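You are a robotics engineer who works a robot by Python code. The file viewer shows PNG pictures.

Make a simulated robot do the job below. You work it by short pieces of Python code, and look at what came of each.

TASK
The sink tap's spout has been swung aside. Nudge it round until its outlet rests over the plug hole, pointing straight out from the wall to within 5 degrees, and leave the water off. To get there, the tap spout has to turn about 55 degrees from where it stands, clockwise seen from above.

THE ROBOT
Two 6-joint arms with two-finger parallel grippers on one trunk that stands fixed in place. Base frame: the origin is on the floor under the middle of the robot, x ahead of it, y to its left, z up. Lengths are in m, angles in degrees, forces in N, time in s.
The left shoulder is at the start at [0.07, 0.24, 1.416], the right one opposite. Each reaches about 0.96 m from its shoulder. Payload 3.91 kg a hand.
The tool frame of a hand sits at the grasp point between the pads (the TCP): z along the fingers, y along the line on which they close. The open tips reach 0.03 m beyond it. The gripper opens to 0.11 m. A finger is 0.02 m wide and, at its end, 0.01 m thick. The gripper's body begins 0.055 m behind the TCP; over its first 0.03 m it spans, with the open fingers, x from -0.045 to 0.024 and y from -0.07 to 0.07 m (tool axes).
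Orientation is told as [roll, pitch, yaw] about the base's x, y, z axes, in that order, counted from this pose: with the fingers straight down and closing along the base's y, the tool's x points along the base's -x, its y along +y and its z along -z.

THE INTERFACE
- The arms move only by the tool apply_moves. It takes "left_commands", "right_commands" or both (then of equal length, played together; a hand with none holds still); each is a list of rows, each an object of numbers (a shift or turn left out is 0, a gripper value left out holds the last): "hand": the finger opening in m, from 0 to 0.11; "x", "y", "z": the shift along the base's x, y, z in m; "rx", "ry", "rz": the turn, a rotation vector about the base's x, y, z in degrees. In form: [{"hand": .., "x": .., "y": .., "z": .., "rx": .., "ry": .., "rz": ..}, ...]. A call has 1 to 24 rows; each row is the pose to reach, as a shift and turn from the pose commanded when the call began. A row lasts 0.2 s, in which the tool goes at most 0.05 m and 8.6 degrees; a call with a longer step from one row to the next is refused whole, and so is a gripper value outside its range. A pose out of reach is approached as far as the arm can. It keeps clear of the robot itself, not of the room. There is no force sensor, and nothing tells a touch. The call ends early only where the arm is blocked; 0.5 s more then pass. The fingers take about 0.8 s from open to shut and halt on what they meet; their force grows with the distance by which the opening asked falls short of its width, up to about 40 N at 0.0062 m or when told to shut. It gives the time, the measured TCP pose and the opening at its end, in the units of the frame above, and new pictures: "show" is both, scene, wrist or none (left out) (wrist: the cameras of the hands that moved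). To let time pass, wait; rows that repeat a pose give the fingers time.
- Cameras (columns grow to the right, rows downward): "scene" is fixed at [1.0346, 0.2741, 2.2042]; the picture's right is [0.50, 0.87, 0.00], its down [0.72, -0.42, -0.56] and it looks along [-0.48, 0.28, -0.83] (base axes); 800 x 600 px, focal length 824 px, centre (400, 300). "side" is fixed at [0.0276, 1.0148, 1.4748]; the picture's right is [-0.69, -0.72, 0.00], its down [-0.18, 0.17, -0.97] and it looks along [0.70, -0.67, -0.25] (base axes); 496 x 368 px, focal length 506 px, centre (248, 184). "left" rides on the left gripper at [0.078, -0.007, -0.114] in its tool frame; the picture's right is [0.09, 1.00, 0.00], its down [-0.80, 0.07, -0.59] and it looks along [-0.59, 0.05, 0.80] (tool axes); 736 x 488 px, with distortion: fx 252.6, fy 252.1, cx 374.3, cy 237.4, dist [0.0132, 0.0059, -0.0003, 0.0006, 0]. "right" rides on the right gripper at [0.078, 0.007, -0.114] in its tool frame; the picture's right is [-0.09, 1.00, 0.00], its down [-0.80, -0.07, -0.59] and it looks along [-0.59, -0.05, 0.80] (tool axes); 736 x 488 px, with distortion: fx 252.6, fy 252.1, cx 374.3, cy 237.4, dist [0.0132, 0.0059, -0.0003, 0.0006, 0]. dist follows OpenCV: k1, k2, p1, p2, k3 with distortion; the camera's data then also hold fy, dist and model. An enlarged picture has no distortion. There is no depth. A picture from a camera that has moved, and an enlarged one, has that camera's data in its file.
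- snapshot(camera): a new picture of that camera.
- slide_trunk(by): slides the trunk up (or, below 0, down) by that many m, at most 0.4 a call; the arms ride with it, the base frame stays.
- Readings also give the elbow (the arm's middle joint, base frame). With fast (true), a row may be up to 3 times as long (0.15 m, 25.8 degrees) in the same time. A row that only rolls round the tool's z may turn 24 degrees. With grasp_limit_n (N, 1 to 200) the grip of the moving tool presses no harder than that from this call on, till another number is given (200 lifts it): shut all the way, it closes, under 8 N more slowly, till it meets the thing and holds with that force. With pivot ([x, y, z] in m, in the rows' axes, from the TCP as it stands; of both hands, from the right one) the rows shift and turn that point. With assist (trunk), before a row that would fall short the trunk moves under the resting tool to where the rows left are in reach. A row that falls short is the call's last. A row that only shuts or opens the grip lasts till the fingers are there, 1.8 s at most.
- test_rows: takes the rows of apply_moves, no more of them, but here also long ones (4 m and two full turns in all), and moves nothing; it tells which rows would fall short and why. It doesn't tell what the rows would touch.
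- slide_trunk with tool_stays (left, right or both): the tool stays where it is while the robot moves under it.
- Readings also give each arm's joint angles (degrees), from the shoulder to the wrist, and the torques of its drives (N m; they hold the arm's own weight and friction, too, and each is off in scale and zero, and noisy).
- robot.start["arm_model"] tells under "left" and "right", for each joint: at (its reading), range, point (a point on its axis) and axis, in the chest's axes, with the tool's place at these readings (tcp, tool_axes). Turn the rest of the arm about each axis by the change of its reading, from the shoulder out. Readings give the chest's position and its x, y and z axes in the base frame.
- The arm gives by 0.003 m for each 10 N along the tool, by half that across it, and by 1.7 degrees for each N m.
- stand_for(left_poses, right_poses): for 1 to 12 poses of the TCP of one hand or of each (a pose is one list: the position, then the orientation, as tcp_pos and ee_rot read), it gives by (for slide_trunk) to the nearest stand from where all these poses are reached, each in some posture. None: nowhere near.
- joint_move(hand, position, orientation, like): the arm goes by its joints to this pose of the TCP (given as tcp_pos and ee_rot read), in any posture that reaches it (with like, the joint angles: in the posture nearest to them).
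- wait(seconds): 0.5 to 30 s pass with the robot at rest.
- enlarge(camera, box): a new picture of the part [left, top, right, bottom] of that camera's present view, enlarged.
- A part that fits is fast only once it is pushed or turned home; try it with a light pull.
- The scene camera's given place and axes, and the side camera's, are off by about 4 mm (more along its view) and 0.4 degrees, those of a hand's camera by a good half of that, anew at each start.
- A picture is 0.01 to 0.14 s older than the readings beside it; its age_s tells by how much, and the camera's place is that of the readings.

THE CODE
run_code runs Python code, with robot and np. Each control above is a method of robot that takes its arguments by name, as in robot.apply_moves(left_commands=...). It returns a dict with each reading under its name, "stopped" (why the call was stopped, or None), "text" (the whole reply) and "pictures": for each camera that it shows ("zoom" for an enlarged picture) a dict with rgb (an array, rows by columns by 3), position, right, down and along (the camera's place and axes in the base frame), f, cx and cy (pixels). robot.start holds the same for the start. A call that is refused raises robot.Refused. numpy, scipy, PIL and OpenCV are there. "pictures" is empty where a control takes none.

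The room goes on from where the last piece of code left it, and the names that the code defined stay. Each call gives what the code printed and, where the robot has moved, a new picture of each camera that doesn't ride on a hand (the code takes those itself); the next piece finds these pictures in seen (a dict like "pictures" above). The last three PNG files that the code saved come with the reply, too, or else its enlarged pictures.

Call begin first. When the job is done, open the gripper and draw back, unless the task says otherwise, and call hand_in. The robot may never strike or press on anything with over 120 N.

Request:
begin()

```text
The code runs in /workdir/runs/start0.
clock: 0.0
left_tcp_pos: [0.3897, 0.5773, 1.465]
left_ee_rot: [0.0, 0.0, -0.1]
left_opening: 0.11
left_joint angles: [19.3, 110.2, 0.0, 101.8, 113.5, -104.8, 11.4]
left_joint torques: [7.11, 26.12, 0.18, -4.58, 0.0, 0.06, -0.12]
left_elbow: [0.0413, 0.6241, 1.5558]
right_tcp_pos: [0.7256, -0.2395, 1.1018]
right_ee_rot: [-0.1, 0.0, 0.1]
right_opening: 0.11
right_joint angles: [48.0, 0.1, 0.0, 67.6, 0.1, -115.5, 0.0]
right_joint torques: [25.97, 0.34, -2.44, 4.3, -0.29, 0.39, 0.07]
right_elbow: [0.3909, -0.2429, 1.1566]
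trunk travel left (down, up): [-0.911, 0.029]
chest position: [0.0035, 0.002, 1.4149]
chest axes: [[1.0, 0.0, -0.0028], [0.0, 1.0, -0.0015], [0.0028, 0.0015, 1.0]]
at 0 s; pictures: scene, side
```

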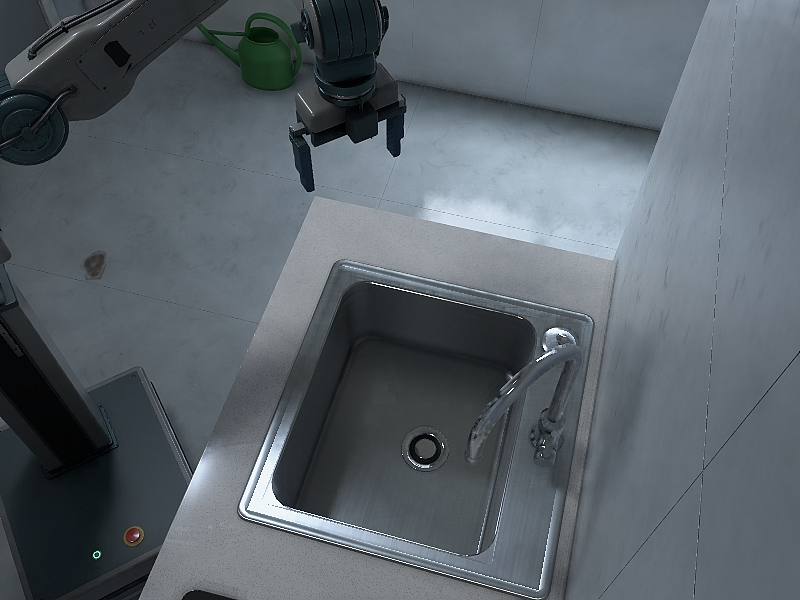

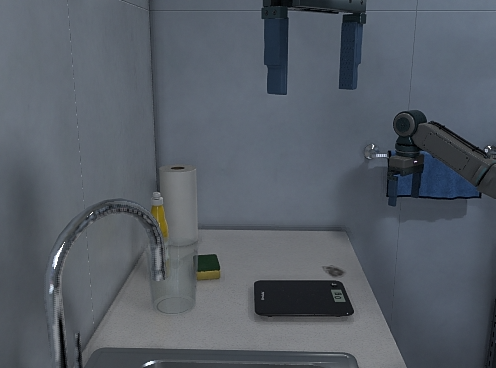

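```python
from PIL import Image
import cv2
print(robot.start.keys())
for k,v in robot.start['pictures'].items():
    print(k,{a:b for a,b in v.items() if a!='rgb'})
print(robot.start['arm_model'])
r=robot.enlarge(camera='scene',box=[400,300,640,480]); Z1=r['pictures']['zoom']; Image.fromarray(Z1['rgb']).save('z1.png')
r=robot.snapshot(camera='left'); L=r['pictures']['left']; Image.fromarray(L['rgb']).save('l.png')
print({a:b for a,b in L.items() if a!='rgb'})
r=robot.snapshot(camera='right'); R=r['pictures']['right']; Image.fromarray(R['rgb']).save('r.png')
print({a:b for a,b in Z1.items() if a!='rgb'})
```

```text
dict_keys(['stopped', 'text', 'clock', 'left_tcp_pos', 'left_ee_rot', 'left_opening', 'left_joint angles', 'left_joint torques', 'left_elbow', 'right_tcp_pos', 'right_ee_rot', 'right_opening', 'right_joint angles', 'right_joint torques', 'right_elbow', 'trunk travel left (down, up)', 'chest position', 'chest axes', 'pictures', 'arm_model'])
scene {'position': array([1.0346, 0.2741, 2.2042]), 'right': array([0.501 , 0.8655, 0.    ]), 'down': array([ 0.7192, -0.4163, -0.5562]), 'along': array([-0.4814,  0.2787, -0.831 ]), 'f': 824.2, 'cx': 400.0, 'cy': 300.0, 'age_s': 0.094}
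right {'position': array([ 0.647 , -0.2309,  1.2167]), 'right': array([ 0.0871,  0.9962, -0.001 ]), 'down': array([ 0.8012, -0.0693,  0.5944]), 'along': array([ 0.592 , -0.0526, -0.8042]), 'f': 252.6, 'cx': 374.3, 'cy': 237.4, 'fy': 252.1, 'dist': array([ 0.0132,  0.0059, -0.0003,  0.0006,  0.    ]), 'model': 'radial', 'age_s': 0.042}
left {'position': array([0.3119, 0.5688, 1.5792]), 'right': array([-0.087 ,  0.9962, -0.0011]), 'down': array([0.8016, 0.0706, 0.5937]), 'along': array([ 0.5915,  0.0507, -0.8047]), 'f': 252.6, 'cx': 374.3, 'cy': 237.4, 'fy': 252.1, 'dist': array([ 0.0132,  0.0059, -0.0003,  0.0006,  0.    ]), 'model': 'radial', 'age_s': 0.024}
side {'position': array([0.0276, 1.0148, 1.4748]), 'right': array([-0.689 , -0.7247,  0.    ]), 'down': array([-0.1801,  0.1712, -0.9686]), 'along': array([ 0.702 , -0.6674, -0.2485]), 'f': 505.5, 'cx': 248.0, 'cy': 184.0, 'age_s': 0.111}
{'left': {'at': [19.29, 110.21, 0.0, 101.76, 113.47, -104.79, 11.4], 'range': [[-66.0, 170.0], [-23.0, 147.0], [0.0, 0.0], [2.0, 144.0], [-164.0, 164.0], [-115.0, 115.0], [-172.0, 172.0]], 'point': [[0.066, 0.1636, 0.0011], [0.066, 0.2378, 0.0012], [0.0519, 0.3532, 0.0415], [0.0377, 0.6223, 0.1421], [0.1484, 0.6186, 0.1797], [0.3801, 0.5717, 0.2432], [0.3804, 0.5719, 0.1882]], 'axis': [[0.0, -1.0, -0.0015], [0.9429, -0.0005, 0.333], [0.0, 0.0, 0.0], [0.3125, 0.3468, -0.8843], [-0.9466, 0.1916, -0.2594], [-0.1974, -0.9803, -0.0038], [-0.005, -0.0029, 1.0]], 'slides': [False, False, False, False, False, False, False], 'tcp': [0.381, 0.5723, 0.0532], 'tool_axes': [[-1.0, -0.0002, -0.005], [-0.0002, 1.0, 0.0029], [0.005, 0.0029, -1.0]]}, 'right': {'at': [48.02, 0.07, 0.0, 67.62, 0.07, -115.5, -0.03], 'range': [[-66.0, 170.0], [-23.0, 147.0], [0.0, 0.0], [2.0, 144.0], [-164.0, 164.0], [-115.0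, 115.0], [-172.0, 172.0]], 'point': [[0.066, -0.168, 0.0006], [0.066, -0.2422, 0.0005], [0.1577, -0.2422, -0.0815], [0.3849, -0.2423, -0.258], [0.4974, -0.2424, -0.2258], [0.7178, -0.2427, -0.1193], [0.718, -0.2426, -0.1743]], 'axis': [[0.0, -1.0, -0.0015], [-0.6668, 0.0011, -0.7453], [0.0, 0.0, 0.0], [-0.0009, -1.0, -0.0008], [0.9003, -0.0011, 0.4353], [-0.0003, -1.0, -0.0019], [0.0053, 0.0019, -1.0]], 'slides': [False, False, False, False, False, False, False], 'tcp': [0.7188, -0.2423, -0.3093], 'tool_axes': [[-1.0, -0.0001, -0.0053], [-0.0001, 1.0, 0.0019], [0.0053, 0.0019, -1.0]]}}
{'position': array([0.3119, 0.5688, 1.5792]), 'right': array([-0.087 ,  0.9962, -0.0011]), 'down': array([0.8016, 0.0706, 0.5937]), 'along': array([ 0.5915,  0.0507, -0.8047]), 'f': 252.6, 'cx': 374.3, 'cy': 237.4, 'fy': 252.1, 'dist': array([ 0.0132,  0.0059, -0.0003,  0.0006,  0.    ]), 'model': 'radial', 'age_s': 0.024}
{'position': array([1.0346, 0.2741, 2.2042]), 'right': array([0.501 , 0.8655, 0.    ]), 'down': array([ 0.7192, -0.4163, -0.5562]), 'along': array([-0.4814,  0.2787, -0.831 ]), 'f': 2747.5, 'cx': 0.0, 'cy': 0.0, 'age_s': 0.094}
at 0 s; pictures: z1.png, l.png, r.png
```

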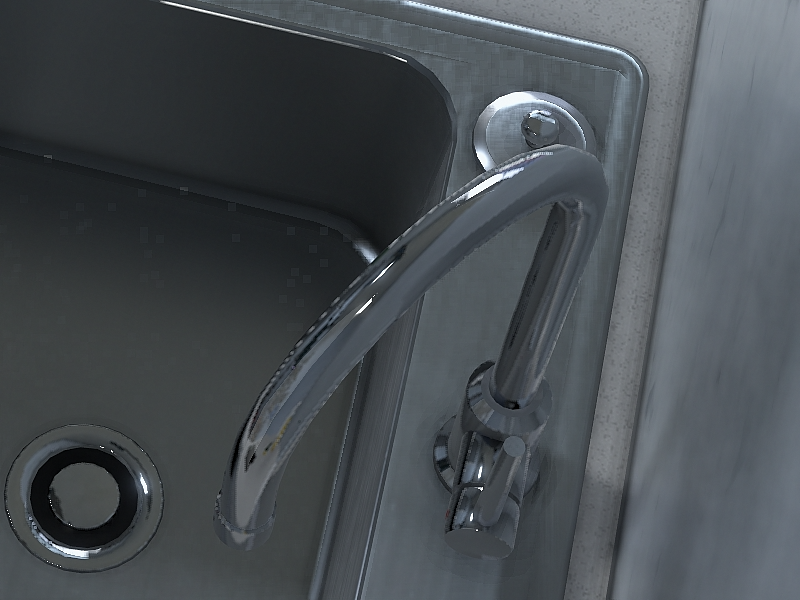

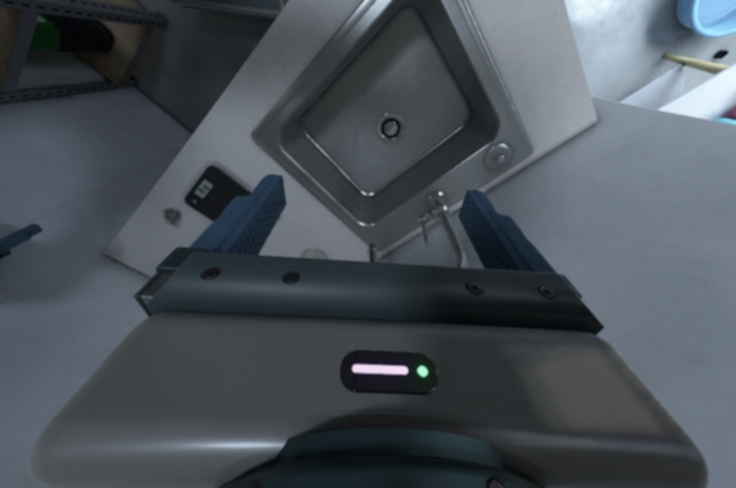

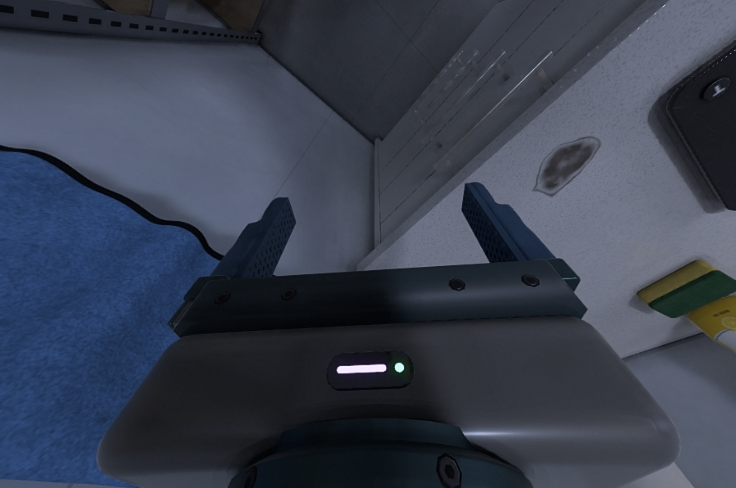

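```python
def sv(p,n): Image.fromarray(p['rgb']).save(n)
def meta(p): return {a:b for a,b in p.items() if a!='rgb'}
S0=robot.start['pictures']['scene']; D0=robot.start['pictures']['side']
Z2=robot.enlarge(camera='side',box=[10,180,260,368])['pictures']['zoom']; sv(Z2,'z2.png'); print(meta(Z2),Z2['rgb'].shape)
Z3=robot.enlarge(camera='left',box=[340,90,580,280])['pictures']['zoom']; sv(Z3,'z3.png'); print(meta(Z3),Z3['rgb'].shape)
def ray(p,u,v):
    if 'dist' in p and p.get('dist') is not None:
        K=np.array([[p['f'],0,p['cx']],[0,p['fy'],p['cy']],[0,0,1]])
        x,y=cv2.undistortPoints(np.array([[[u,v]]],float),K,np.array(p['dist']))[0,0]
    else:
        x=(u-p['cx'])/p['f']; y=(v-p['cy'])/p.get('fy',p['f'])
    d=np.array(p['along'])+x*np.array(p['right'])+y*np.array(p['down'])
    return np.array(p['position']),d/np.linalg.norm(d)
def tri(*obs):
    A=np.zeros((3,3));b=np.zeros(3);rs=[ray(*o) for o in obs]
    for o,d in rs:
        M=np.eye(3)-np.outer(d,d);A+=M;b+=M@o
    X=np.linalg.solve(A,b)
    return X,[float(np.linalg.norm(np.cross(X-o,d))) for o,d in rs]
def onz(p,u,v,z):
    o,d=ray(p,u,v); return o+d*(z-o[2])/d[2]
def proj(p,X):
    X=np.atleast_2d(X)-np.array(p['position'])
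    c=np.stack([X@p['right'],X@p['down'],X@p['along']],1)
    if 'dist' in p and p.get('dist') is not None:
        K=np.array([[p['f'],0,p['cx']],[0,p['fy'],p['cy']],[0,0,1]])
        return cv2.projectPoints(c,np.zeros(3),np.zeros(3),K,np.array(p['dist']))[0][:,0]
    return np.stack([p['cx']+p['f']*c[:,0]/c[:,2],p['cy']+p.get('fy',p['f'])*c[:,1]/c[:,2]],1)
print('drain',tri((S0,425,448),(L,390.5,127)))
print('knob',tri((S0,561,338),(L,501,156)))
print('outlet',tri((S0,472,460),(D0,159,278)))
```

```text
{'position': array([0.0276, 1.0148, 1.4748]), 'right': array([-0.689 , -0.7247,  0.    ]), 'down': array([-0.1801,  0.1712, -0.9686]), 'along': array([ 0.702 , -0.6674, -0.2485]), 'f': 989.6, 'cx': 469.2, 'cy': 7.8, 'age_s': 0.111} (368, 496, 3)
{'position': array([0.3119, 0.5688, 1.5792]), 'right': array([-0.087 ,  0.9962, -0.0011]), 'down': array([0.8016, 0.0706, 0.5937]), 'along': array([ 0.5915,  0.0507, -0.8047]), 'f': 648.4, 'cx': 151.3, 'cy': 376.8, 'age_s': 0.024} (486, 736, 3)
drain (array([0.50066884, 0.63691791, 0.73061354]), [0.001612564009422689, 0.0016125640094225688])
knob (array([0.5065732 , 0.91983114, 0.9131187 ]), [0.00016947538339473053, 0.0001694753833951244])
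outlet (array([0.68888379, 0.59037323, 1.11620826]), [0.0007404586429095378, 0.0007404586429094942])
at 0 s; pictures: z2.png, z3.png
```

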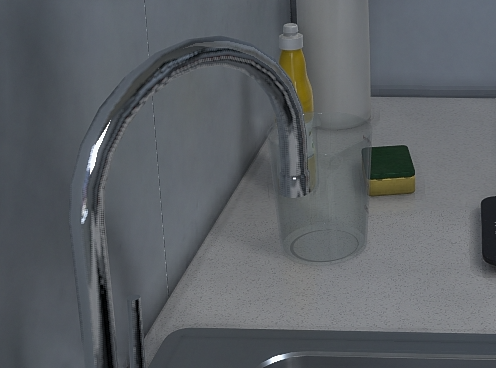

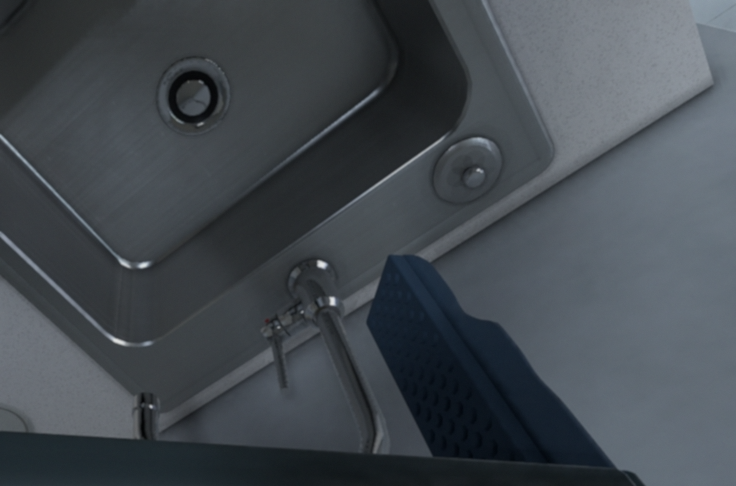

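```python
print('drain',tri((Z1,84,497),(Z3,193,96)))
print('outlet',tri((Z1,243,535),(Z2,297,190),(Z3,147,402)))
print('foot',tri((Z1,487,455),(Z3,312,281)))
print('collar top',tri((Z1,513,398),(Z3,327,308)))
print('lever top',tri((Z1,514,446),(Z3,284,388),(Z2,136,299)))
print('plug knob',tri((Z1,541,124),(Z3,475,177)))
print('corner wall',tri((S0,615,261),(L,598,121)))
for z in (0.9,):
    for n,uv in dict(cw=(615,261),cf=(315,196),f2=(140,599),w2=(565,599),s1=(340,259),s2=(595,315),s3=(549,600),s4=(237,515)).items():
        print(n,onz(S0,*uv,z))
Z4=robot.enlarge(camera='scene',box=[200,230,680,590])['pictures']['zoom']; sv(Z4,'z4.png')
```

```text
drain (array([0.50295681, 0.63687521, 0.73058109]), [0.0008210337974026267, 0.0008210337974027832])
outlet (array([0.68644506, 0.59277988, 1.11521912]), [0.003630946145254859, 0.004829076566758127, 0.005336772145796967])
foot (array([0.65083129, 0.78406504, 0.90890497]), [0.00034504916446898693, 0.00034504916446888675])
collar top (array([0.65062458, 0.7884655 , 0.97031388]), [7.257702687009767e-06, 7.257702686801993e-06])
lever top (array([0.69674689, 0.73362383, 1.06631294]), [0.003429019582680494, 0.004669436979044384, 0.0038040077612621465])
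plug knob (array([0.51119306, 0.91714183, 0.92502938]), [4.0825562074041556e-05, 4.082556207422916e-05])
corner wall (array([0.40920135, 1.12695426, 0.89794921]), [0.0016851791745906926, 0.001685179174590512])
cw [0.41102469 1.12366035 0.9       ]
cf [-0.03475675  0.68888852  0.9       ]
f2 [0.55658136 0.09054796 0.9       ]
w2 [0.88281752 0.65413558 0.9       ]
s1 [0.13575792 0.6578966  0.9       ]
s2 [0.49225306 1.01199732 0.9       ]
s3 [0.87174403 0.63204643 0.9       ]
s4 [0.50966539 0.27267913 0.9       ]
at 0 s; pictures: z4.png
```

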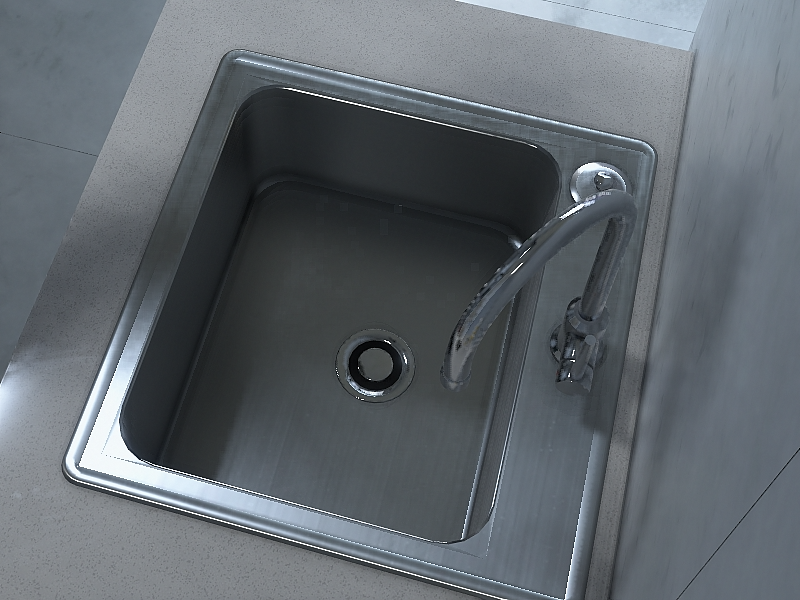

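```python
from scipy.optimize import least_squares
from scipy.spatial.transform import Rotation as Rot
def spout(ax,ay,th,Rr,zc,zo,n=60):
    u=np.array([np.cos(np.radians(th)),np.sin(np.radians(th)),0]); a=np.array([ax,ay,0]); e=np.array([0,0,1.])
    P=[a+e*z for z in np.linspace(0.97,zc,n)]
    P+=[a+u*Rr*(1-np.cos(t))+e*(zc+Rr*np.sin(t)) for t in np.linspace(0,np.pi,3*n)]
    P+=[a+u*2*Rr+e*z for z in np.linspace(zc,zo,n)]
    return np.array(P)
obs=[(Z2,[(99,360),(93,290),(88,220),(92,165),(110,118),(150,75),(215,52),(262,68),(288,105),(296,150),(297,185)]),
     (Z1,[(518,380),(540,310),(562,240),(480,212),(420,262),(350,330),(290,400),(255,470),(244,525)]),
     (Z3,[(329,318),(345,365),(362,410),(147,405),(147,430)])]
def res(p):
    P=spout(*p,1.11,n=300); out=[]
    for c,pts in obs:
        q=proj(c,P)
        for uv in pts:
            d=np.linalg.norm(q-np.array(uv),axis=1); i=d.argmin()
            out.append(d[i]*np.linalg.norm(P[i]-c['position'])/c['f'])
    return np.array(out)*1000
s=least_squares(res,[0.651,0.786,-79.5,0.0985,1.15],x_scale=[.001,.001,.3,.001,.001],diff_step=1e-3); print(s.x,np.round(s.fun,1))
def overlay(c,P,n,col=(255,0,0)):
    im=c['rgb'].copy()
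    for u,v in proj(c,P): cv2.circle(im,(int(round(u)),int(round(v))),1,col,-1)
    Image.fromarray(im).save(n)
P=spout(*s.x,1.115,n=15)
overlay(Z1,P,'o1.png');overlay(Z2,P,'o2.png');overlay(Z3,P,'o3.png')
```

```text
[  0.65203863   0.78174633 -79.68177145   0.09580841   1.1653389 ] [0.8 1.9 3.5 1.5 1.  0.7 0.4 1.9 3.3 4.4 3.9 2.3 1.1 0.1 2.6 3.  2.3 0.8
 1.5 1.3 4.7 1.2 0.1 3.8 4. ]
at 0 s; pictures: o1.png, o2.png, o3.png
```

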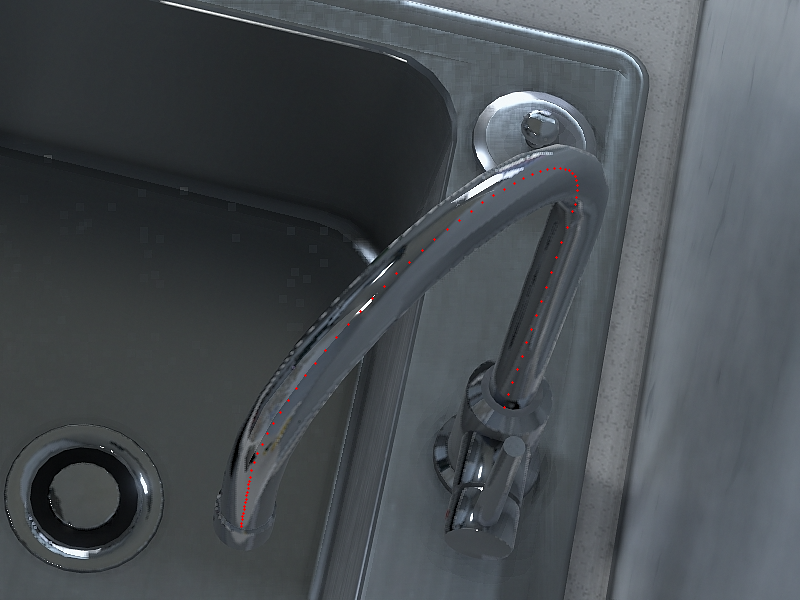

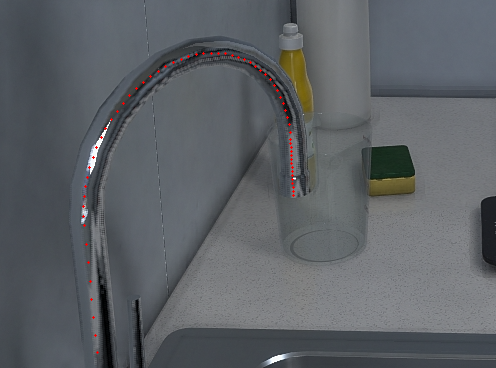

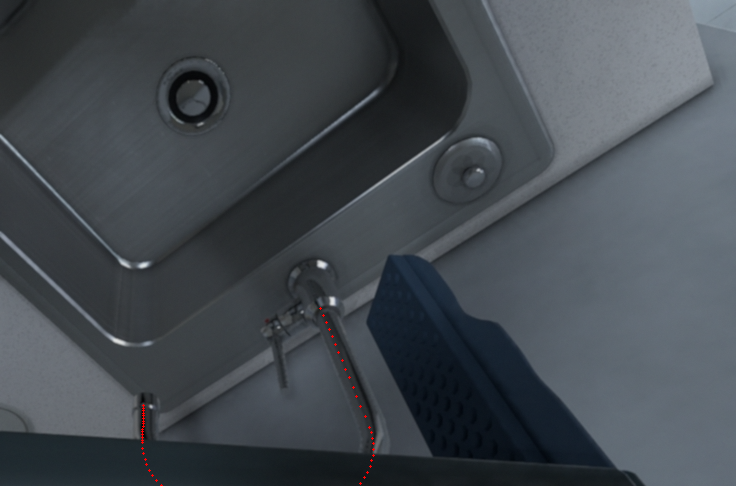

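```python
AX=np.array([0.651,0.785,0.]); RR=0.097; ZC=1.165
R0=np.diag([-1.,1,-1])
def pose(th,gap,tilt=50,el=35,back=0.012,dyaw=0):
    u=np.array([np.cos(np.radians(th)),np.sin(np.radians(th)),0]); t=np.array([u[1],-u[0],0])
    c=AX+u*RR*(1+np.cos(np.radians(el)))+np.array([0,0,ZC+RR*np.sin(np.radians(el))])
    e=[0,-tilt,th+180+dyaw]; Rm=Rot.from_euler('xyz',e,degrees=True).as_matrix()@R0
    return c-t*(0.022+gap)-Rm[:,2]*back, e
st=robot.start
cur_p=np.array(st['left_tcp_pos']); cur_e=np.array(st['left_ee_rot'])
def row(p,e,p0,e0,hand=None):
    rv=(Rot.from_euler('xyz',e,degrees=True)*Rot.from_euler('xyz',e0,degrees=True).inv()).as_rotvec(degrees=True)
    d=np.array(p)-np.array(p0); r=dict(x=d[0],y=d[1],z=d[2],rx=rv[0],ry=rv[1],rz=rv[2]); r={k:float(v) for k,v in r.items()}
    if hand is not None: r['hand']=hand
    return r
print('glass',onz(D0,174,305,0.9),'towel',onz(D0,182,245,0.9))
for tilt in (30,50):
    p,e=pose(-79.5,0.03,tilt); print(p,e)
    ps=[(p+[0,-0.06,0.15],e),(p,e)]+[pose(th,0,tilt) for th in (-80,-100,-120,-135)]
    print(robot.test_rows(left_commands=[row(p,e,cur_p,cur_e) for p,e in ps])['text'])
```

```text
glass [0.93673914 0.39215783 0.9       ] towel [1.23927359 0.146235   0.9       ]
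[0.73537954 0.61507377 1.23102922] [0, -30, 100.5]
left hand would fall short: row 1, 2, 3, 4 (row 1: joint 2 at its end (1 is at the shoulder); short by 0.141 m and 41.0 degrees; another posture of the arm reaches the last pose; with assist the robot looks for a place from which the rows are in reach)
[0.73596133 0.6119347  1.22835037] [0, -50, 100.5]
left hand would fall short: row 1, 2, 3, 4 (row 1: joint 2 at its end (1 is at the shoulder); short by 0.158 m and 48.0 degrees; another posture of the arm reaches the last pose; with assist the robot looks for a place from which the rows are in reach)
at 0 s; pictures: scene, side
```

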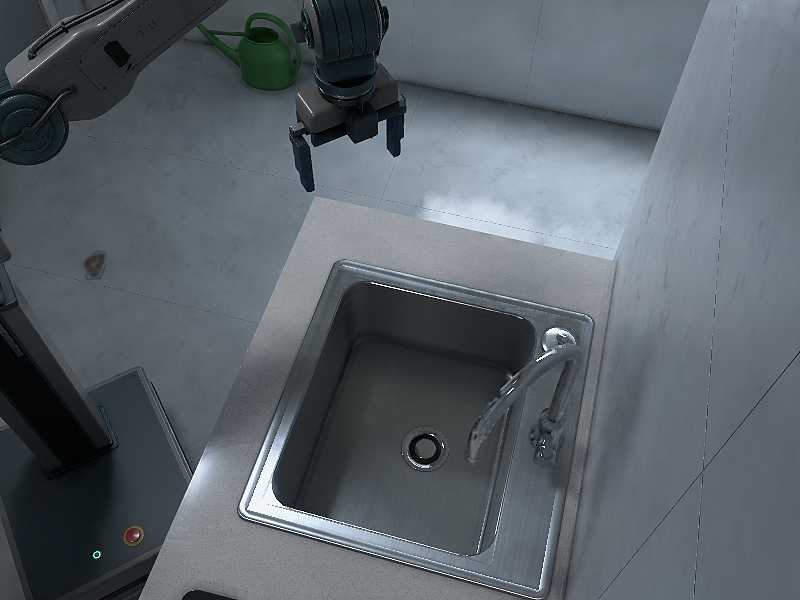

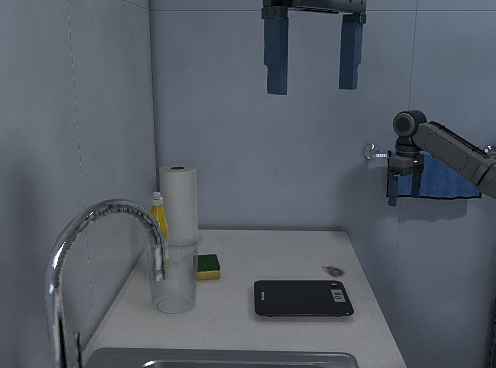

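```python
AM=st['arm_model']['left']; CP=np.array(st['chest position']); CA=np.array(st['chest axes'])
print(np.array(AM['tool_axes']), CA)
def fk(q,dz=0):
    Rm=np.eye(3); t=np.zeros(3); pts=[]
    for i in range(7):
        a=np.array(AM['axis'][i]); p=np.array(AM['point'][i]); pts.append(Rm@p+t)
        if np.linalg.norm(a)<.5: continue
        Ri=Rot.from_rotvec(a/np.linalg.norm(a)*np.radians(q[i]-AM['at'][i])).as_matrix()
        t=t+Rm@(p-Ri@p); Rm=Rm@Ri
    P=Rm@np.array(AM['tcp'])+t; T=Rm@np.array(AM['tool_axes']).T
    W=lambda x: CP+[0,0,dz]+CA.T@x
    return W(P),CA.T@T,np.array([W(x) for x in pts])
print(fk(AM['at']))
idx=[0,1,3,4,5,6]; lo=np.array(AM['range'])[idx,0]; hi=np.array(AM['range'])[idx,1]
def ik(p,e,q0,dz=0):
    Rt=Rot.from_euler('xyz',e,degrees=True).as_matrix()@R0
    def f(x):
        q=np.zeros(7);q[idx]=x;P,T,_=fk(q,dz)
        return np.r_[(P-p)*1000,Rot.from_matrix(T@Rt.T).as_rotvec(degrees=True)*3]
    s=least_squares(f,np.clip(np.array(q0)[idx],lo+.01,hi-.01),bounds=(lo,hi),max_nfev=40)
    q=np.zeros(7);q[idx]=s.x; return q,np.linalg.norm(s.fun)
np.set_printoptions(precision=3,suppress=True,linewidth=150)
rng=np.random.default_rng(0)
def allik(p,e,n=12):
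    out=[]
    for k in range(n):
        q0=np.zeros(7);q0[idx]=rng.uniform(lo,hi)
        q,r=ik(p,e,q0)
        if r<1 and not any(np.abs(q-o).max()<2 for o in out): out.append(q)
    return out
for tilt,dy0,dy1 in ((50,0,0),(50,-45,0),(30,-45,0),(70,-45,0)):
    print('tilt',tilt,dy0)
    for th,dy in ((-75,dy0),(-135,dy1)):
        p,e=pose(th,0,tilt,dyaw=dy)
        for q in allik(p,e): print('  ',th,np.round(q),fk(q)[2][3])
```

```text
[[-1.0e+00 -2.0e-04 -5.0e-03]
 [-2.0e-04  1.0e+00  2.9e-03]
 [ 5.0e-03  2.9e-03 -1.0e+00]] [[ 1.      0.     -0.0028]
 [ 0.      1.     -0.0015]
 [ 0.0028  0.0015  1.    ]]
(array([0.38464896, 0.5743798 , 1.46617475]), array([[-1.00001400e+00, -1.91880000e-04,  2.20000000e-03],
       [-2.07500000e-04,  1.00000435e+00,  1.40000000e-03],
       [-2.19970000e-03,  1.40056000e-03, -1.00001835e+00]]), array([[0.06950308, 0.16560165, 1.4155698 ],
       [0.06950336, 0.2398018 , 1.4155585 ],
       [0.0555162 , 0.35526225, 1.45572488],
       [0.04159788, 0.62451315, 1.55596099],
       [0.15240316, 0.62086955, 1.59325658],
       [0.38428096, 0.5740648 , 1.65617817],
       [0.38442696, 0.5741823 , 1.60117703]]))
tilt 50 0
   -75 [  63.   20.    0.   44.  138.  102. -104.] [0.422 0.379 1.258]
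   -75 [  63.   20.    0.   44.  -42. -102.   76.] [0.422 0.379 1.258]
   -135 [-19. 101.   0. 111.  38. -59.  94.] [0.115 0.642 1.485]
   -135 [ -1.  79.   0. 111.  32. -73.  71.] [0.088 0.642 1.335]
   -135 [ -19.  101.    0.  111. -142.   59.  -86.] [0.115 0.642 1.485]
   -135 [  -1.   79.    0.  111. -148.   73. -109.] [0.088 0.642 1.335]
tilt 50 -45
   -75 [ 44.  29.   0.  78. -13. -88.  42.] [0.332 0.44  1.171]
   -135 [ -1.  79.   0. 111.  32. -73.  71.] [0.088 0.642 1.335]
   -135 [-19. 101.   0. 111.  38. -59.  94.] [0.115 0.642 1.485]
   -135 [ -19.  101.    0.  111. -142.   59.  -86.] [0.115 0.642 1.485]
   -135 [  -1.   79.    0.  111. -148.   73. -109.] [0.088 0.642 1.335]
tilt 30 -45
   -75 [ 53.  31.   0.  67.  -0. -99.  38.] [0.363 0.45  1.221]
   -135 [ 17.  68.   0. 101.  47. -93.  51.] [0.135 0.619 1.272]
   -135 [  17.   68.    0.  101. -133.   93. -129.] [0.135 0.619 1.272]
   -135 [-23. 112.   0. 101.  75. -51.  75.] [0.148 0.619 1.552]
tilt 70 -45
   -75 [ 36.  27.   0.  82. -30. -73.  49.] [0.301 0.425 1.131]
   -75 [  36.   27.    0.   82.  150.   73. -131.] [0.301 0.425 1.131]
   -135 [-11.  77.   0. 115.   4. -69.  87.] [0.073 0.64  1.323]
at 0 s; pictures: none, as the robot has not moved
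```

```python
def yawf(th): return np.interp(th,[-135,-75],[52,72])
def pz(th,gap=0,back=0.012): return pose(th,gap,50,back=back,dyaw=yawf(th)-(th+180))
def clear(q,th):
    P,T,pts=fk(q); S=spout(AX[0],AX[1],th,RR,ZC,1.11,n=15)
    seg=lambda a,b: np.linspace(a,b,15)
    fore=np.vstack([seg(pts[3],pts[4]),seg(pts[4],pts[5])])
    body=np.array([P+T@np.array([x,y,z]) for x in np.linspace(-.045,.03,4) for y in np.linspace(-.09,.09,9) for z in (-.055,-.085,-.12)]+[P+T@np.array([.1,y,z]) for y in(-.025,.025) for z in(-.09,-.13)])
    d=lambda A: np.linalg.norm(A[:,None]-S[None],axis=2).min()
    wall=lambda A: ((A[:,:2]-[0.411,1.124])@np.array([-.7071,-.7071])).min()
    return np.round([d(fore),d(body),wall(fore),wall(body)],3)
q=np.array([50,28,0,70,-20,-90,50.])
p,e=pz(-79.5,0.03,back=0.10); q,r=ik(p,e,q); print('pre',p,e,np.round(q),r,clear(q,-79.5)); qpre=q
p,e=pz(-79.5,0.03); q,r=ik(p,e,q); print('in',p,e,np.round(q),r,clear(q,-79.5))
for th in np.linspace(-80,-137,8):
    p,e=pz(th); q,r=ik(p,e,q); print(round(th),p,np.round(q),round(r,1),clear(q,th))
# standby pose
for p,e in (([0.55,0.47,1.38],[0,-50,50]),([0.60,0.47,1.38],[0,-50,55]),([0.62,0.50,1.40],[0,-50,55])):
    q,r=ik(np.array(p),e,qpre); print(p,np.round(q),r)
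    for a in np.linspace(0,1,7):
        qq=(1-a)*np.array(AM['at'])+a*q; P,T,pts=fk(qq); print('   ',P,pts[3],clear(qq,-79.5))
```

```text
pre [0.709 0.549 1.285] [0, -50, np.float64(70.5)] [  50.   21.    0.   80.  -28. -101.   45.] 4.0456789092107927e-13 [0.258 0.134 0.328 0.169]
in [0.731 0.612 1.228] [0, -50, np.float64(70.5)] [ 50.  25.   0.  68. -24. -89.  49.] 7.754238133724801e-13 [0.183 0.046 0.267 0.109]
-80 [0.7   0.606 1.228] [ 45.  27.   0.  77. -21. -94.  49.] 0.0 [0.192 0.058 0.293 0.135]
-88 [0.675 0.601 1.228] [ 40.  29.   0.  84. -17. -96.  48.] 0.0 [0.192 0.06  0.317 0.161]
-96 [0.65  0.599 1.228] [ 36.  32.   0.  91. -12. -98.  47.] 0.0 [0.193 0.061 0.339 0.184]
-104 [0.624 0.6   1.228] [ 32.  37.   0.  97.  -6. -99.  48.] 0.0 [0.194 0.063 0.359 0.206]
-113 [0.599 0.606 1.228] [ 27.  42.   0. 102.   1. -98.  50.] 0.0 [0.195 0.065 0.375 0.224]
-121 [0.575 0.614 1.228] [ 21.  49.   0. 106.   9. -96.  54.] 0.0 [0.198 0.066 0.387 0.239]
-129 [0.552 0.626 1.228] [ 15.  59.   0. 109.  18. -92.  60.] 0.0 [0.203 0.068 0.396 0.251]
-137 [0.531 0.641 1.228] [  5.  71.   0. 110.  27. -84.  69.] 0.0 [0.206 0.07  0.401 0.258]
[0.55, 0.47, 1.38] [  38.   35.    0.  124.   -2. -115.   36.] 32.35178280256299
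    [0.385 0.574 1.466] [0.042 0.625 1.556] [0.499 0.354 0.408 0.312]
    [0.414 0.595 1.411] [0.067 0.646 1.473] [0.447 0.308 0.402 0.287]
    [0.452 0.597 1.369] [0.103 0.648 1.392] [0.407 0.268 0.406 0.275]
    [0.493 0.581 1.346] [0.146 0.631 1.316] [0.383 0.241 0.421 0.277]
    [0.528 0.553 1.341] [0.195 0.594 1.251] [0.372 0.238 0.444 0.296]
    [0.552 0.517 1.351] [0.244 0.541 1.198] [0.368 0.257 0.476 0.329]
    [0.558 0.478 1.371] [0.292 0.473 1.161] [0.371 0.287 0.514 0.375]
[0.6, 0.47, 1.38] [  46.   21.    0.  113.  -23. -115.   27.] 17.87135091954726
    [0.385 0.574 1.466] [0.042 0.625 1.556] [0.499 0.354 0.408 0.312]
    [0.424 0.611 1.409] [0.072 0.648 1.459] [0.441 0.302 0.39  0.273]
    [0.473 0.621 1.367] [0.119 0.644 1.366] [0.39  0.249 0.383 0.249]
    [0.525 0.609 1.343] [0.177 0.614 1.284] [0.353 0.21  0.388 0.244]
    [0.569 0.576 1.339] [0.241 0.558 1.221] [0.331 0.204 0.404 0.26 ]
    [0.598 0.529 1.352] [0.303 0.481 1.18 ] [0.329 0.226 0.435 0.298]
    [0.607 0.471 1.376] [0.357 0.388 1.163] [0.351 0.273 0.478 0.328]
[0.62, 0.5, 1.4] [  50.   25.    0.  106.  -17. -115.   27.] 10.919617381794046
    [0.385 0.574 1.466] [0.042 0.625 1.556] [0.499 0.354 0.408 0.312]
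    [0.422 0.615 1.418] [0.07  0.648 1.463] [0.449 0.31  0.388 0.271]
    [0.47  0.632 1.382] [0.116 0.646 1.375] [0.4   0.258 0.376 0.244]
    [0.522 0.627 1.361] [0.175 0.619 1.299] [0.361 0.217 0.373 0.233]
    [0.57  0.602 1.358] [0.242 0.569 1.241] [0.331 0.205 0.382 0.241]
    [0.606 0.559 1.371] [0.309 0.499 1.206] [0.318 0.218 0.403 0.271]
    [0.624 0.502 1.398] [0.368 0.413 1.194] [0.329 0.259 0.439 0.291]
at 0 s; pictures: none, as the robot has not moved
```

```python
p,e=np.array([0.59,0.48,1.33]),[0,-58,55]
q,r=ik(p,e,qpre); print(np.round(q),r)
cl=[clear((1-a)*np.array(AM['at'])+a*q,-79.5) for a in np.linspace(0,1,11)]; print(np.min(cl,0))
assert r<1 and np.min(cl)>0.14
r=robot.apply_moves(left_commands=[{'hand':0.0}])
r=robot.joint_move(hand='left',position=p.tolist(),orientation=e,like=q.tolist()); print(r['text'])
L1=robot.snapshot(camera='left')['pictures']['left']; sv(L1,'l.png')
```

```text
[  37.   24.    0.  116.  -22. -111.   32.] 4.185208307726456e-13
[0.327 0.19  0.387 0.25 ]
Traceback (most recent call last):
  File "code8", line 6, in <module>
    r=robot.joint_move(hand='left',position=p.tolist(),orientation=e,like=q.tolist()); print(r['text'])
Refused: it found no way there; nothing moved
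at 2 s; pictures: scene, side
```

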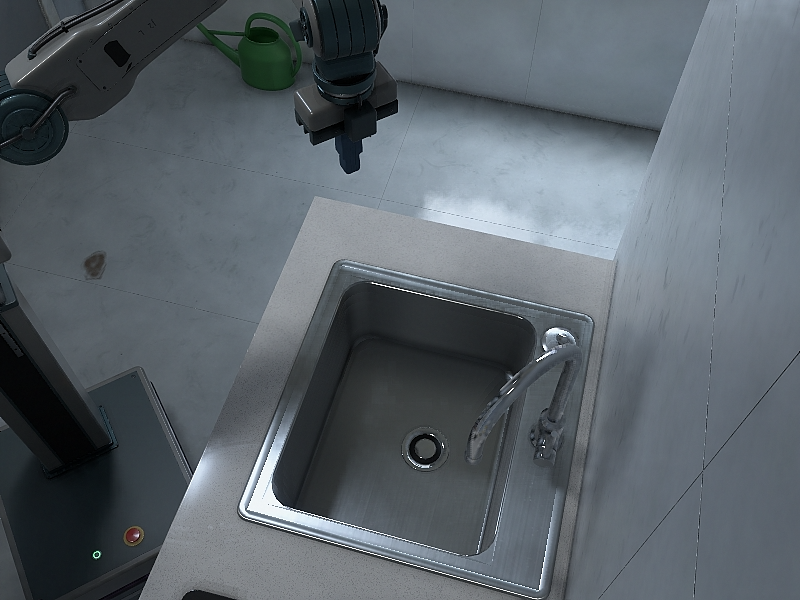

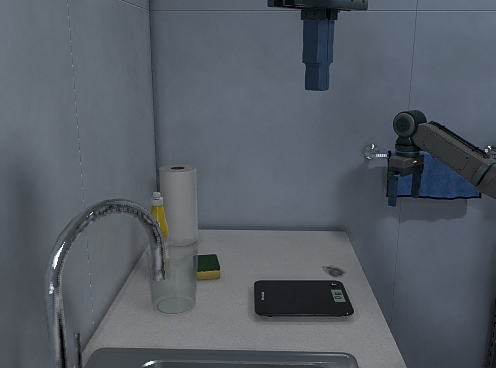

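```python
for p,e in (([0.58,0.52,1.34],[0,-72,48]),([0.55,0.52,1.32],[0,-70,45]),([0.52,0.56,1.33],[0,-68,45])):
    p=np.array(p); q,r=ik(p,e,qpre); 
    cl=[clear((1-a)*np.array(AM['at'])+a*q,-79.5) for a in np.linspace(0,1,11)]; print(p,np.round(q),r,np.min(cl,0))
    print(robot.test_rows(left_commands=[row(p,e,cur_p,cur_e)])['text'])
    if r<1 and np.min(cl)>0.14:
        try:
            r=robot.joint_move(hand='left',position=p.tolist(),orientation=e,like=q.tolist()); print(r['text']); last=r; break
        except robot.Refused as ex: print('refused',ex)
L1=robot.snapshot(camera='left')['pictures']['left']; sv(L1,'l.png')
```

```text
[0.58 0.52 1.34] [ 27.  37.   0. 121. -13. -95.  40.] 1.2481656747780478e-13 [0.338 0.2   0.395 0.256]
every row is in reach
clock: 5.5
left_tcp_pos: [0.5796, 0.5188, 1.3396]
left_ee_rot: [0.2, -72.1, 47.8]
left_opening: 0.0
left_joint angles: [-31.5, 142.3, 0.0, 122.1, 33.1, -70.5, 141.2]
left_joint torques: [16.34, 15.19, 0.16, -5.05, -0.8, -0.4, -0.05]
left_elbow: [0.256, 0.491, 1.6805]
right_tcp_pos: [0.7257, -0.2395, 1.1014]
right_ee_rot: [-0.1, 0.1, 0.1]
right_opening: 0.11
right_joint angles: [48.0, 0.0, 0.0, 67.8, -0.1, -115.6, 0.0]
right_joint torques: [26.52, 0.88, -2.22, 4.48, -0.34, 0.39, 0.12]
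right_elbow: [0.3909, -0.2429, 1.1566]
trunk travel left (down, up): [-0.911, 0.029]
chest position: [0.0048, 0.0016, 1.4166]
chest axes: [[1.0, 0.0, -0.0034], [0.0, 1.0, -0.001], [0.0034, 0.001, 1.0]]
at 6 s; pictures: scene, side, l.png
```

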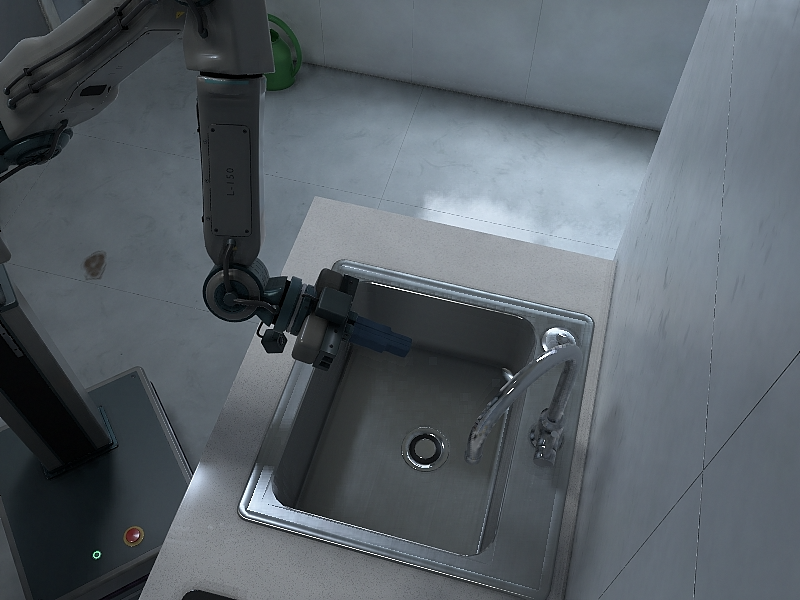

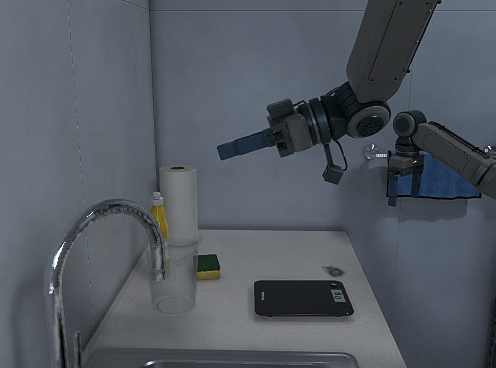

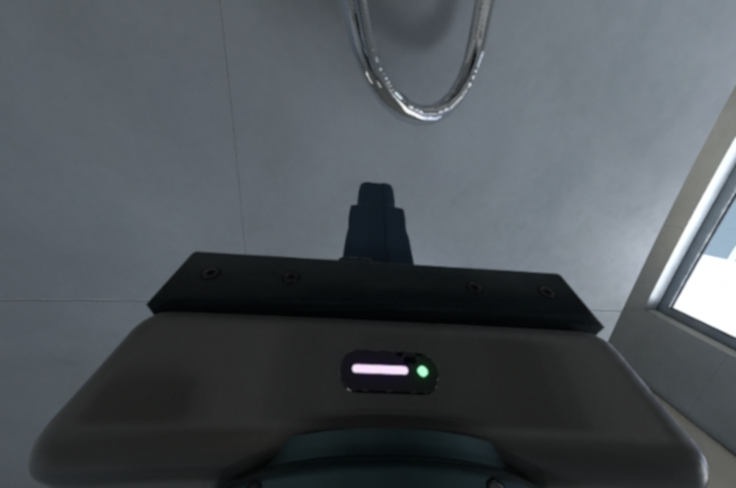

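```python
qc=np.array(last['left_joint angles'])
def pathinfo(qa,qb):
    Ps=np.array([fk((1-a)*qa+a*qb)[0] for a in np.linspace(0,1,21)])
    d=Ps[-1]-Ps[0]; s=np.clip((Ps-Ps[0])@d/max(d@d,1e-9),0,1)
    dev=np.linalg.norm(Ps-Ps[0]-s[:,None]*d,axis=1).max(); sink=min(Ps[0,2],Ps[-1,2])-Ps[:,2].min()
    cl=np.min([clear((1-a)*qa+a*qb,-79.5) for a in np.linspace(0,1,11)],0)
    return round(dev,3),round(sink,3),cl
def qpose(q):
    P,T,_=fk(q); return P,Rot.from_matrix(T@R0.T).as_euler('xyz',degrees=True)
print(pathinfo(np.array(AM['at']),np.array([27,37,0,121,-13,-95,40.])))
for p,e in (([0.50,0.62,1.33],[0,-65,45]),([0.48,0.60,1.33],[0,-65,45]),([0.52,0.62,1.36],[0,-65,45]),([0.50,0.58,1.30],[0,-65,45]),([0.50,0.62,1.28],[0,-65,45])):
    for q0 in (qc,np.array([5,71,0,110,27,-84,69.])):
        q,r=ik(np.array(p),e,q0); print(p,np.round(q),round(r,1),pathinfo(qc,q))
```

```text
(np.float64(0.084), np.float64(0.022), array([0.337, 0.2  , 0.395, 0.256]))
[0.5, 0.62, 1.33] [ -1.  90.   0. 122.  25. -83.  85.] 23.5 (np.float64(0.028), np.float64(0.0), array([0.355, 0.201, 0.459, 0.309]))
[0.5, 0.62, 1.33] [ -1.  90.   0. 122.  25. -83.  85.] 23.5 (np.float64(0.028), np.float64(0.0), array([0.355, 0.201, 0.459, 0.309]))
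[0.48, 0.6, 1.33] [ -1.  90.   0. 126.  25. -89.  87.] 28.2 (np.float64(0.028), np.float64(0.0), array([0.368, 0.218, 0.481, 0.328]))
[0.48, 0.6, 1.33] [ -1.  90.   0. 126.  25. -89.  87.] 28.2 (np.float64(0.028), np.float64(0.0), array([0.368, 0.218, 0.481, 0.328]))
[0.52, 0.62, 1.36] [  4.  90.   0. 120.  29. -80.  80.] 10.8 (np.float64(0.02), np.float64(0.0), array([0.362, 0.21 , 0.448, 0.302]))
[0.52, 0.62, 1.36] [  4.  90.   0. 120.  29. -80.  80.] 10.8 (np.float64(0.02), np.float64(0.0), array([0.362, 0.21 , 0.448, 0.302]))
[0.5, 0.58, 1.3] [ -6.  90.   0. 127.  21. -83.  91.] 8.4 (np.float64(0.029), np.float64(0.0), array([0.365, 0.216, 0.483, 0.334]))
[0.5, 0.58, 1.3] [ -6.  90.   0. 127.  21. -83.  91.] 8.4 (np.float64(0.029), np.float64(0.0), array([0.365, 0.216, 0.483, 0.334]))
[0.5, 0.62, 1.28] [-10.  90.   0. 121.  19. -79.  92.] 20.7 (np.float64(0.031), np.float64(0.0), array([0.336, 0.181, 0.461, 0.312]))
[0.5, 0.62, 1.28] [-10.  90.   0. 121.  19. -79.  92.] 20.7 (np.float64(0.031), np.float64(0.0), array([0.336, 0.181, 0.461, 0.312]))
at 6 s; pictures: none, as the robot has not moved
```

```python
def flip(e): 
    M=Rot.from_euler('xyz',e,degrees=True)*Rot.from_euler('z',180,degrees=True); return M.as_euler('xyz',degrees=True)
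for p,e in (([0.54,0.54,1.38],[0,-80,40]),([0.58,0.48,1.38],[0,-85,30]),([0.56,0.54,1.36],[0,-80,45]),([0.62,0.42,1.36],[0,-85,25])):
    for ee,q0 in ((e,np.array([27,37,0,121,-13,-95,40.])),(flip(e),np.array([27,37,0,121,-13,-95,-140.]))):
        q,r=ik(np.array(p),ee,q0); print(p,np.round(ee),np.round(q),round(r,1),pathinfo(qc,q))
        print('    ',robot.stand_for(left_poses=[list(map(float,p))+list(map(float,ee))])['text'])
```

```text
[0.54, 0.54, 1.38] [  0 -80  40] [ 16.  63.   0. 128.   3. -86.  60.] 0.0 (np.float64(0.047), np.float64(0.0), array([0.369, 0.228, 0.482, 0.337]))
     by: 0.0
[0.54, 0.54, 1.38] [  -0.   80. -140.] [  16.   63.    0.  128.    3.  -86. -120.] 0.0 (np.float64(0.047), np.float64(0.0), array([0.369, 0.22 , 0.482, 0.325]))
     by: 0.0
[0.58, 0.48, 1.38] [  0 -85  30] [ 21.  45.   0. 128.  -4. -77.  43.] 0.0 (np.float64(0.071), np.float64(0.0), array([0.366, 0.224, 0.478, 0.331]))
     by: 0.0
[0.58, 0.48, 1.38] [  -0.   85. -150.] [  21.   45.    0.  128.   -4.  -77. -137.] 0.0 (np.float64(0.071), np.float64(0.0), array([0.366, 0.219, 0.478, 0.319]))
     by: 0.0
[0.56, 0.54, 1.36] [  0 -80  45] [ 20.  49.   0. 125.  -9. -88.  49.] 0.0 (np.float64(0.072), np.float64(0.0), array([0.358, 0.209, 0.47 , 0.326]))
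     by: 0.0
[0.56, 0.54, 1.36] [  -0.   80. -135.] [  20.   49.    0.  125.   -9.  -88. -131.] 0.0 (np.float64(0.072), np.float64(0.0), array([0.358, 0.204, 0.47 , 0.316]))
     by: 0.0
[0.62, 0.42, 1.36] [  0 -85  25] [ 25.  27.   0. 125. -10. -73.  29.] 0.0 (np.float64(0.075), np.float64(0.027), array([0.35 , 0.212, 0.471, 0.321]))
     by: 0.0
[0.62, 0.42, 1.36] [  -0.   85. -155.] [  25.   27.    0.  125.  -10.  -73. -151.] 0.0 (np.float64(0.075), np.float64(0.027), array([0.35 , 0.209, 0.471, 0.31 ]))
     by: 0.0
at 6 s; pictures: scene, side
```

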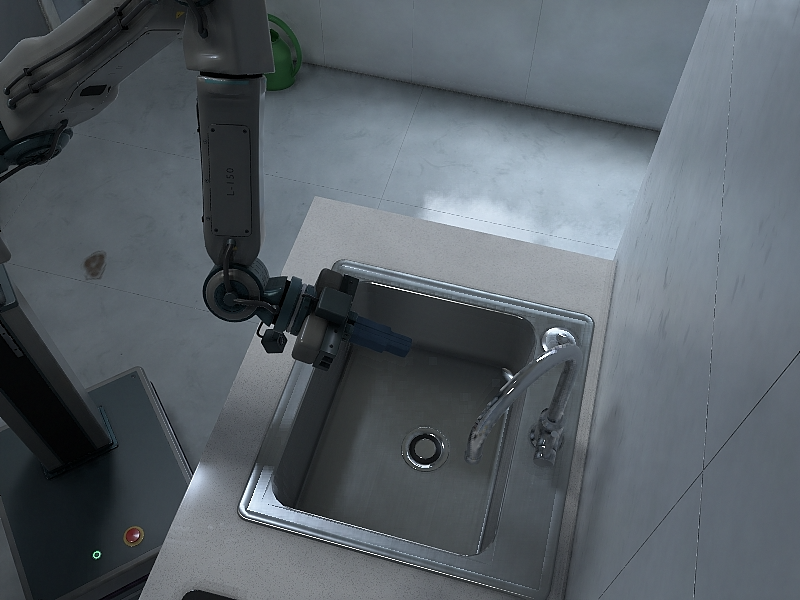

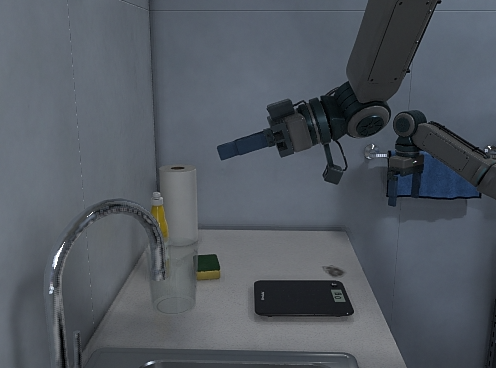

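```python
p=[0.54,0.54,1.38]; e=[0,80,-140]
try:
    last=robot.joint_move(hand='left',position=p,orientation=e,like=[16,63,0,128,3,-86,-120]); print(last['text'])
except robot.Refused as ex: print('refused',ex)
L2=robot.snapshot(camera='left')['pictures']['left']; sv(L2,'l.png')
```

```text
clock: 10.2
left_tcp_pos: [0.5394, 0.5396, 1.3793]
left_ee_rot: [-0.9, 79.9, -140.9]
left_opening: 0.0
left_joint angles: [-15.5, 115.7, 0.0, 129.4, 14.4, -77.0, -63.3]
left_joint torques: [11.81, 21.88, 0.15, -3.13, -1.15, -0.2, -0.13]
left_elbow: [0.1355, 0.6122, 1.5804]
right_tcp_pos: [0.7259, -0.2397, 1.1014]
right_ee_rot: [-0.1, 0.1, 0.1]
right_opening: 0.11
right_joint angles: [48.0, 0.0, 0.0, 67.6, 0.0, -115.5, 0.0]
right_joint torques: [25.41, 0.21, -2.17, 4.83, -0.24, 0.34, 0.12]
right_elbow: [0.3909, -0.2429, 1.1566]
trunk travel left (down, up): [-0.911, 0.029]
chest position: [0.0044, 0.0018, 1.4166]
chest axes: [[1.0, 0.0, -0.0031], [0.0, 1.0, -0.0012], [0.0031, 0.0012, 1.0]]
at 10 s; pictures: scene, side, l.png
```

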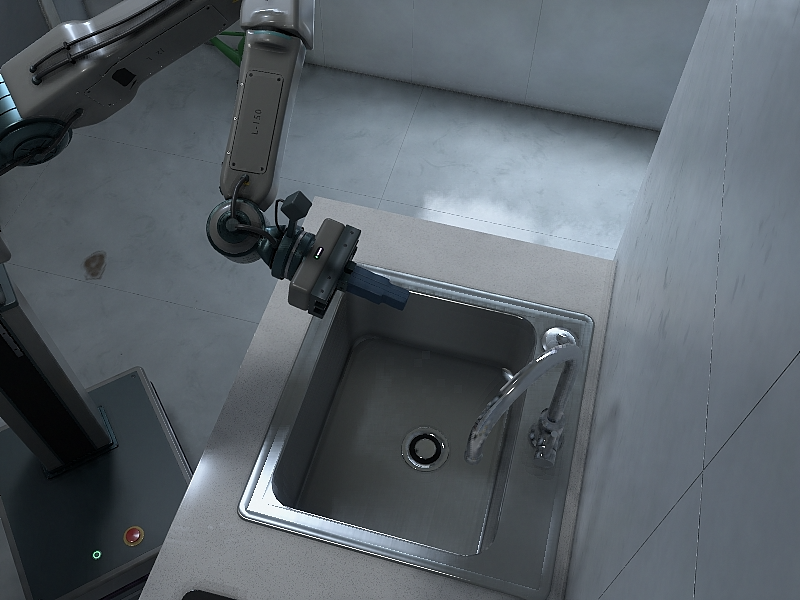

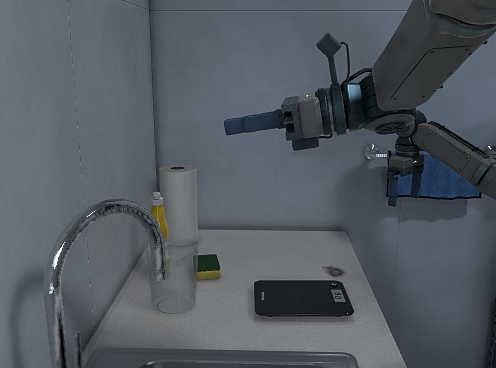

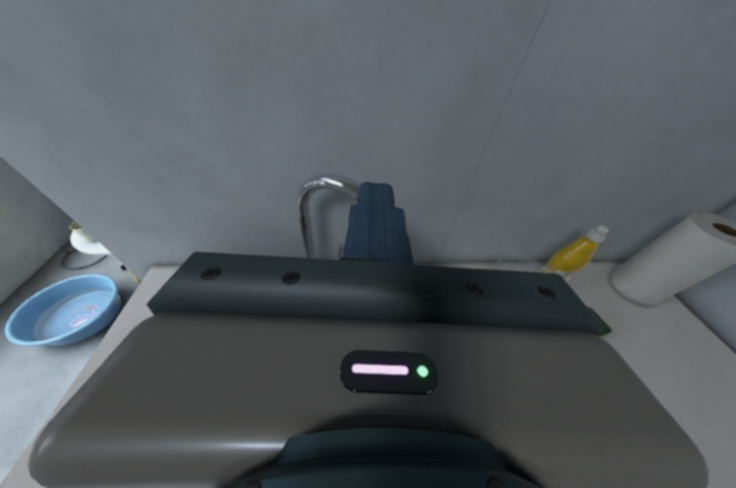

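```python
qc=np.array(last['left_joint angles'])
for p,e in (([0.66,0.44,1.38],[0,80,-150]),([0.68,0.40,1.36],[0,75,-155]),([0.66,0.36,1.34],[0,75,-165])):
    q,r=ik(np.array(p),e,np.array([25,27,0,115,-10,-73,-151.])); pi=pathinfo(qc,q); print(p,np.round(q),round(r,1),pi)
    print(robot.test_rows(left_commands=[row(p,e,last['left_tcp_pos'],last['left_ee_rot'])])['text'])
    if r<1 and pi[2].min()>0.15:
        try:
            last=robot.joint_move(hand='left',position=p,orientation=e,like=q.tolist()); print(last['text']); break
        except robot.Refused as ex: print('refused',ex)
```

```text
[0.66, 0.44, 1.38] [  35.   23.    0.  116.  -12.  -79. -156.] 0.0 (np.float64(0.051), np.float64(0.026), array([0.341, 0.198, 0.468, 0.321]))
left hand would fall short: row 1 (row 1: joint 2 at its end (1 is at the shoulder); short by 0.054 m and 3.0 degrees; another posture of the arm reaches the last pose; with assist the robot looks for a place from which the rows are in reach)
refused it found no way there; nothing moved
[0.68, 0.4, 1.36] [  36.   17.    0.  115.  -10.  -80. -161.] 0.0 (np.float64(0.066), np.float64(0.031), array([0.333, 0.191, 0.465, 0.317]))
left hand would fall short: row 1 (row 1: joint 2 at its end (1 is at the shoulder); short by 0.096 m and 7.0 degrees; another posture of the arm reaches the last pose; with assist the robot looks for a place from which the rows are in reach)
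refused it found no way there; nothing moved
[0.66, 0.36, 1.34] [  31.   17.    0.  120.   -2.  -78. -164.] 0.0 (np.float64(0.069), np.float64(0.034), array([0.351, 0.203, 0.486, 0.334]))
left hand would fall short: row 1 (row 1: joint 2 at its end (1 is at the shoulder); short by 0.099 m and 11.0 degrees; another posture of the arm reaches the last pose; with assist the robot looks for a place from which the rows are in reach)
refused it found no way there; nothing moved
at 10 s; pictures: scene, side
```

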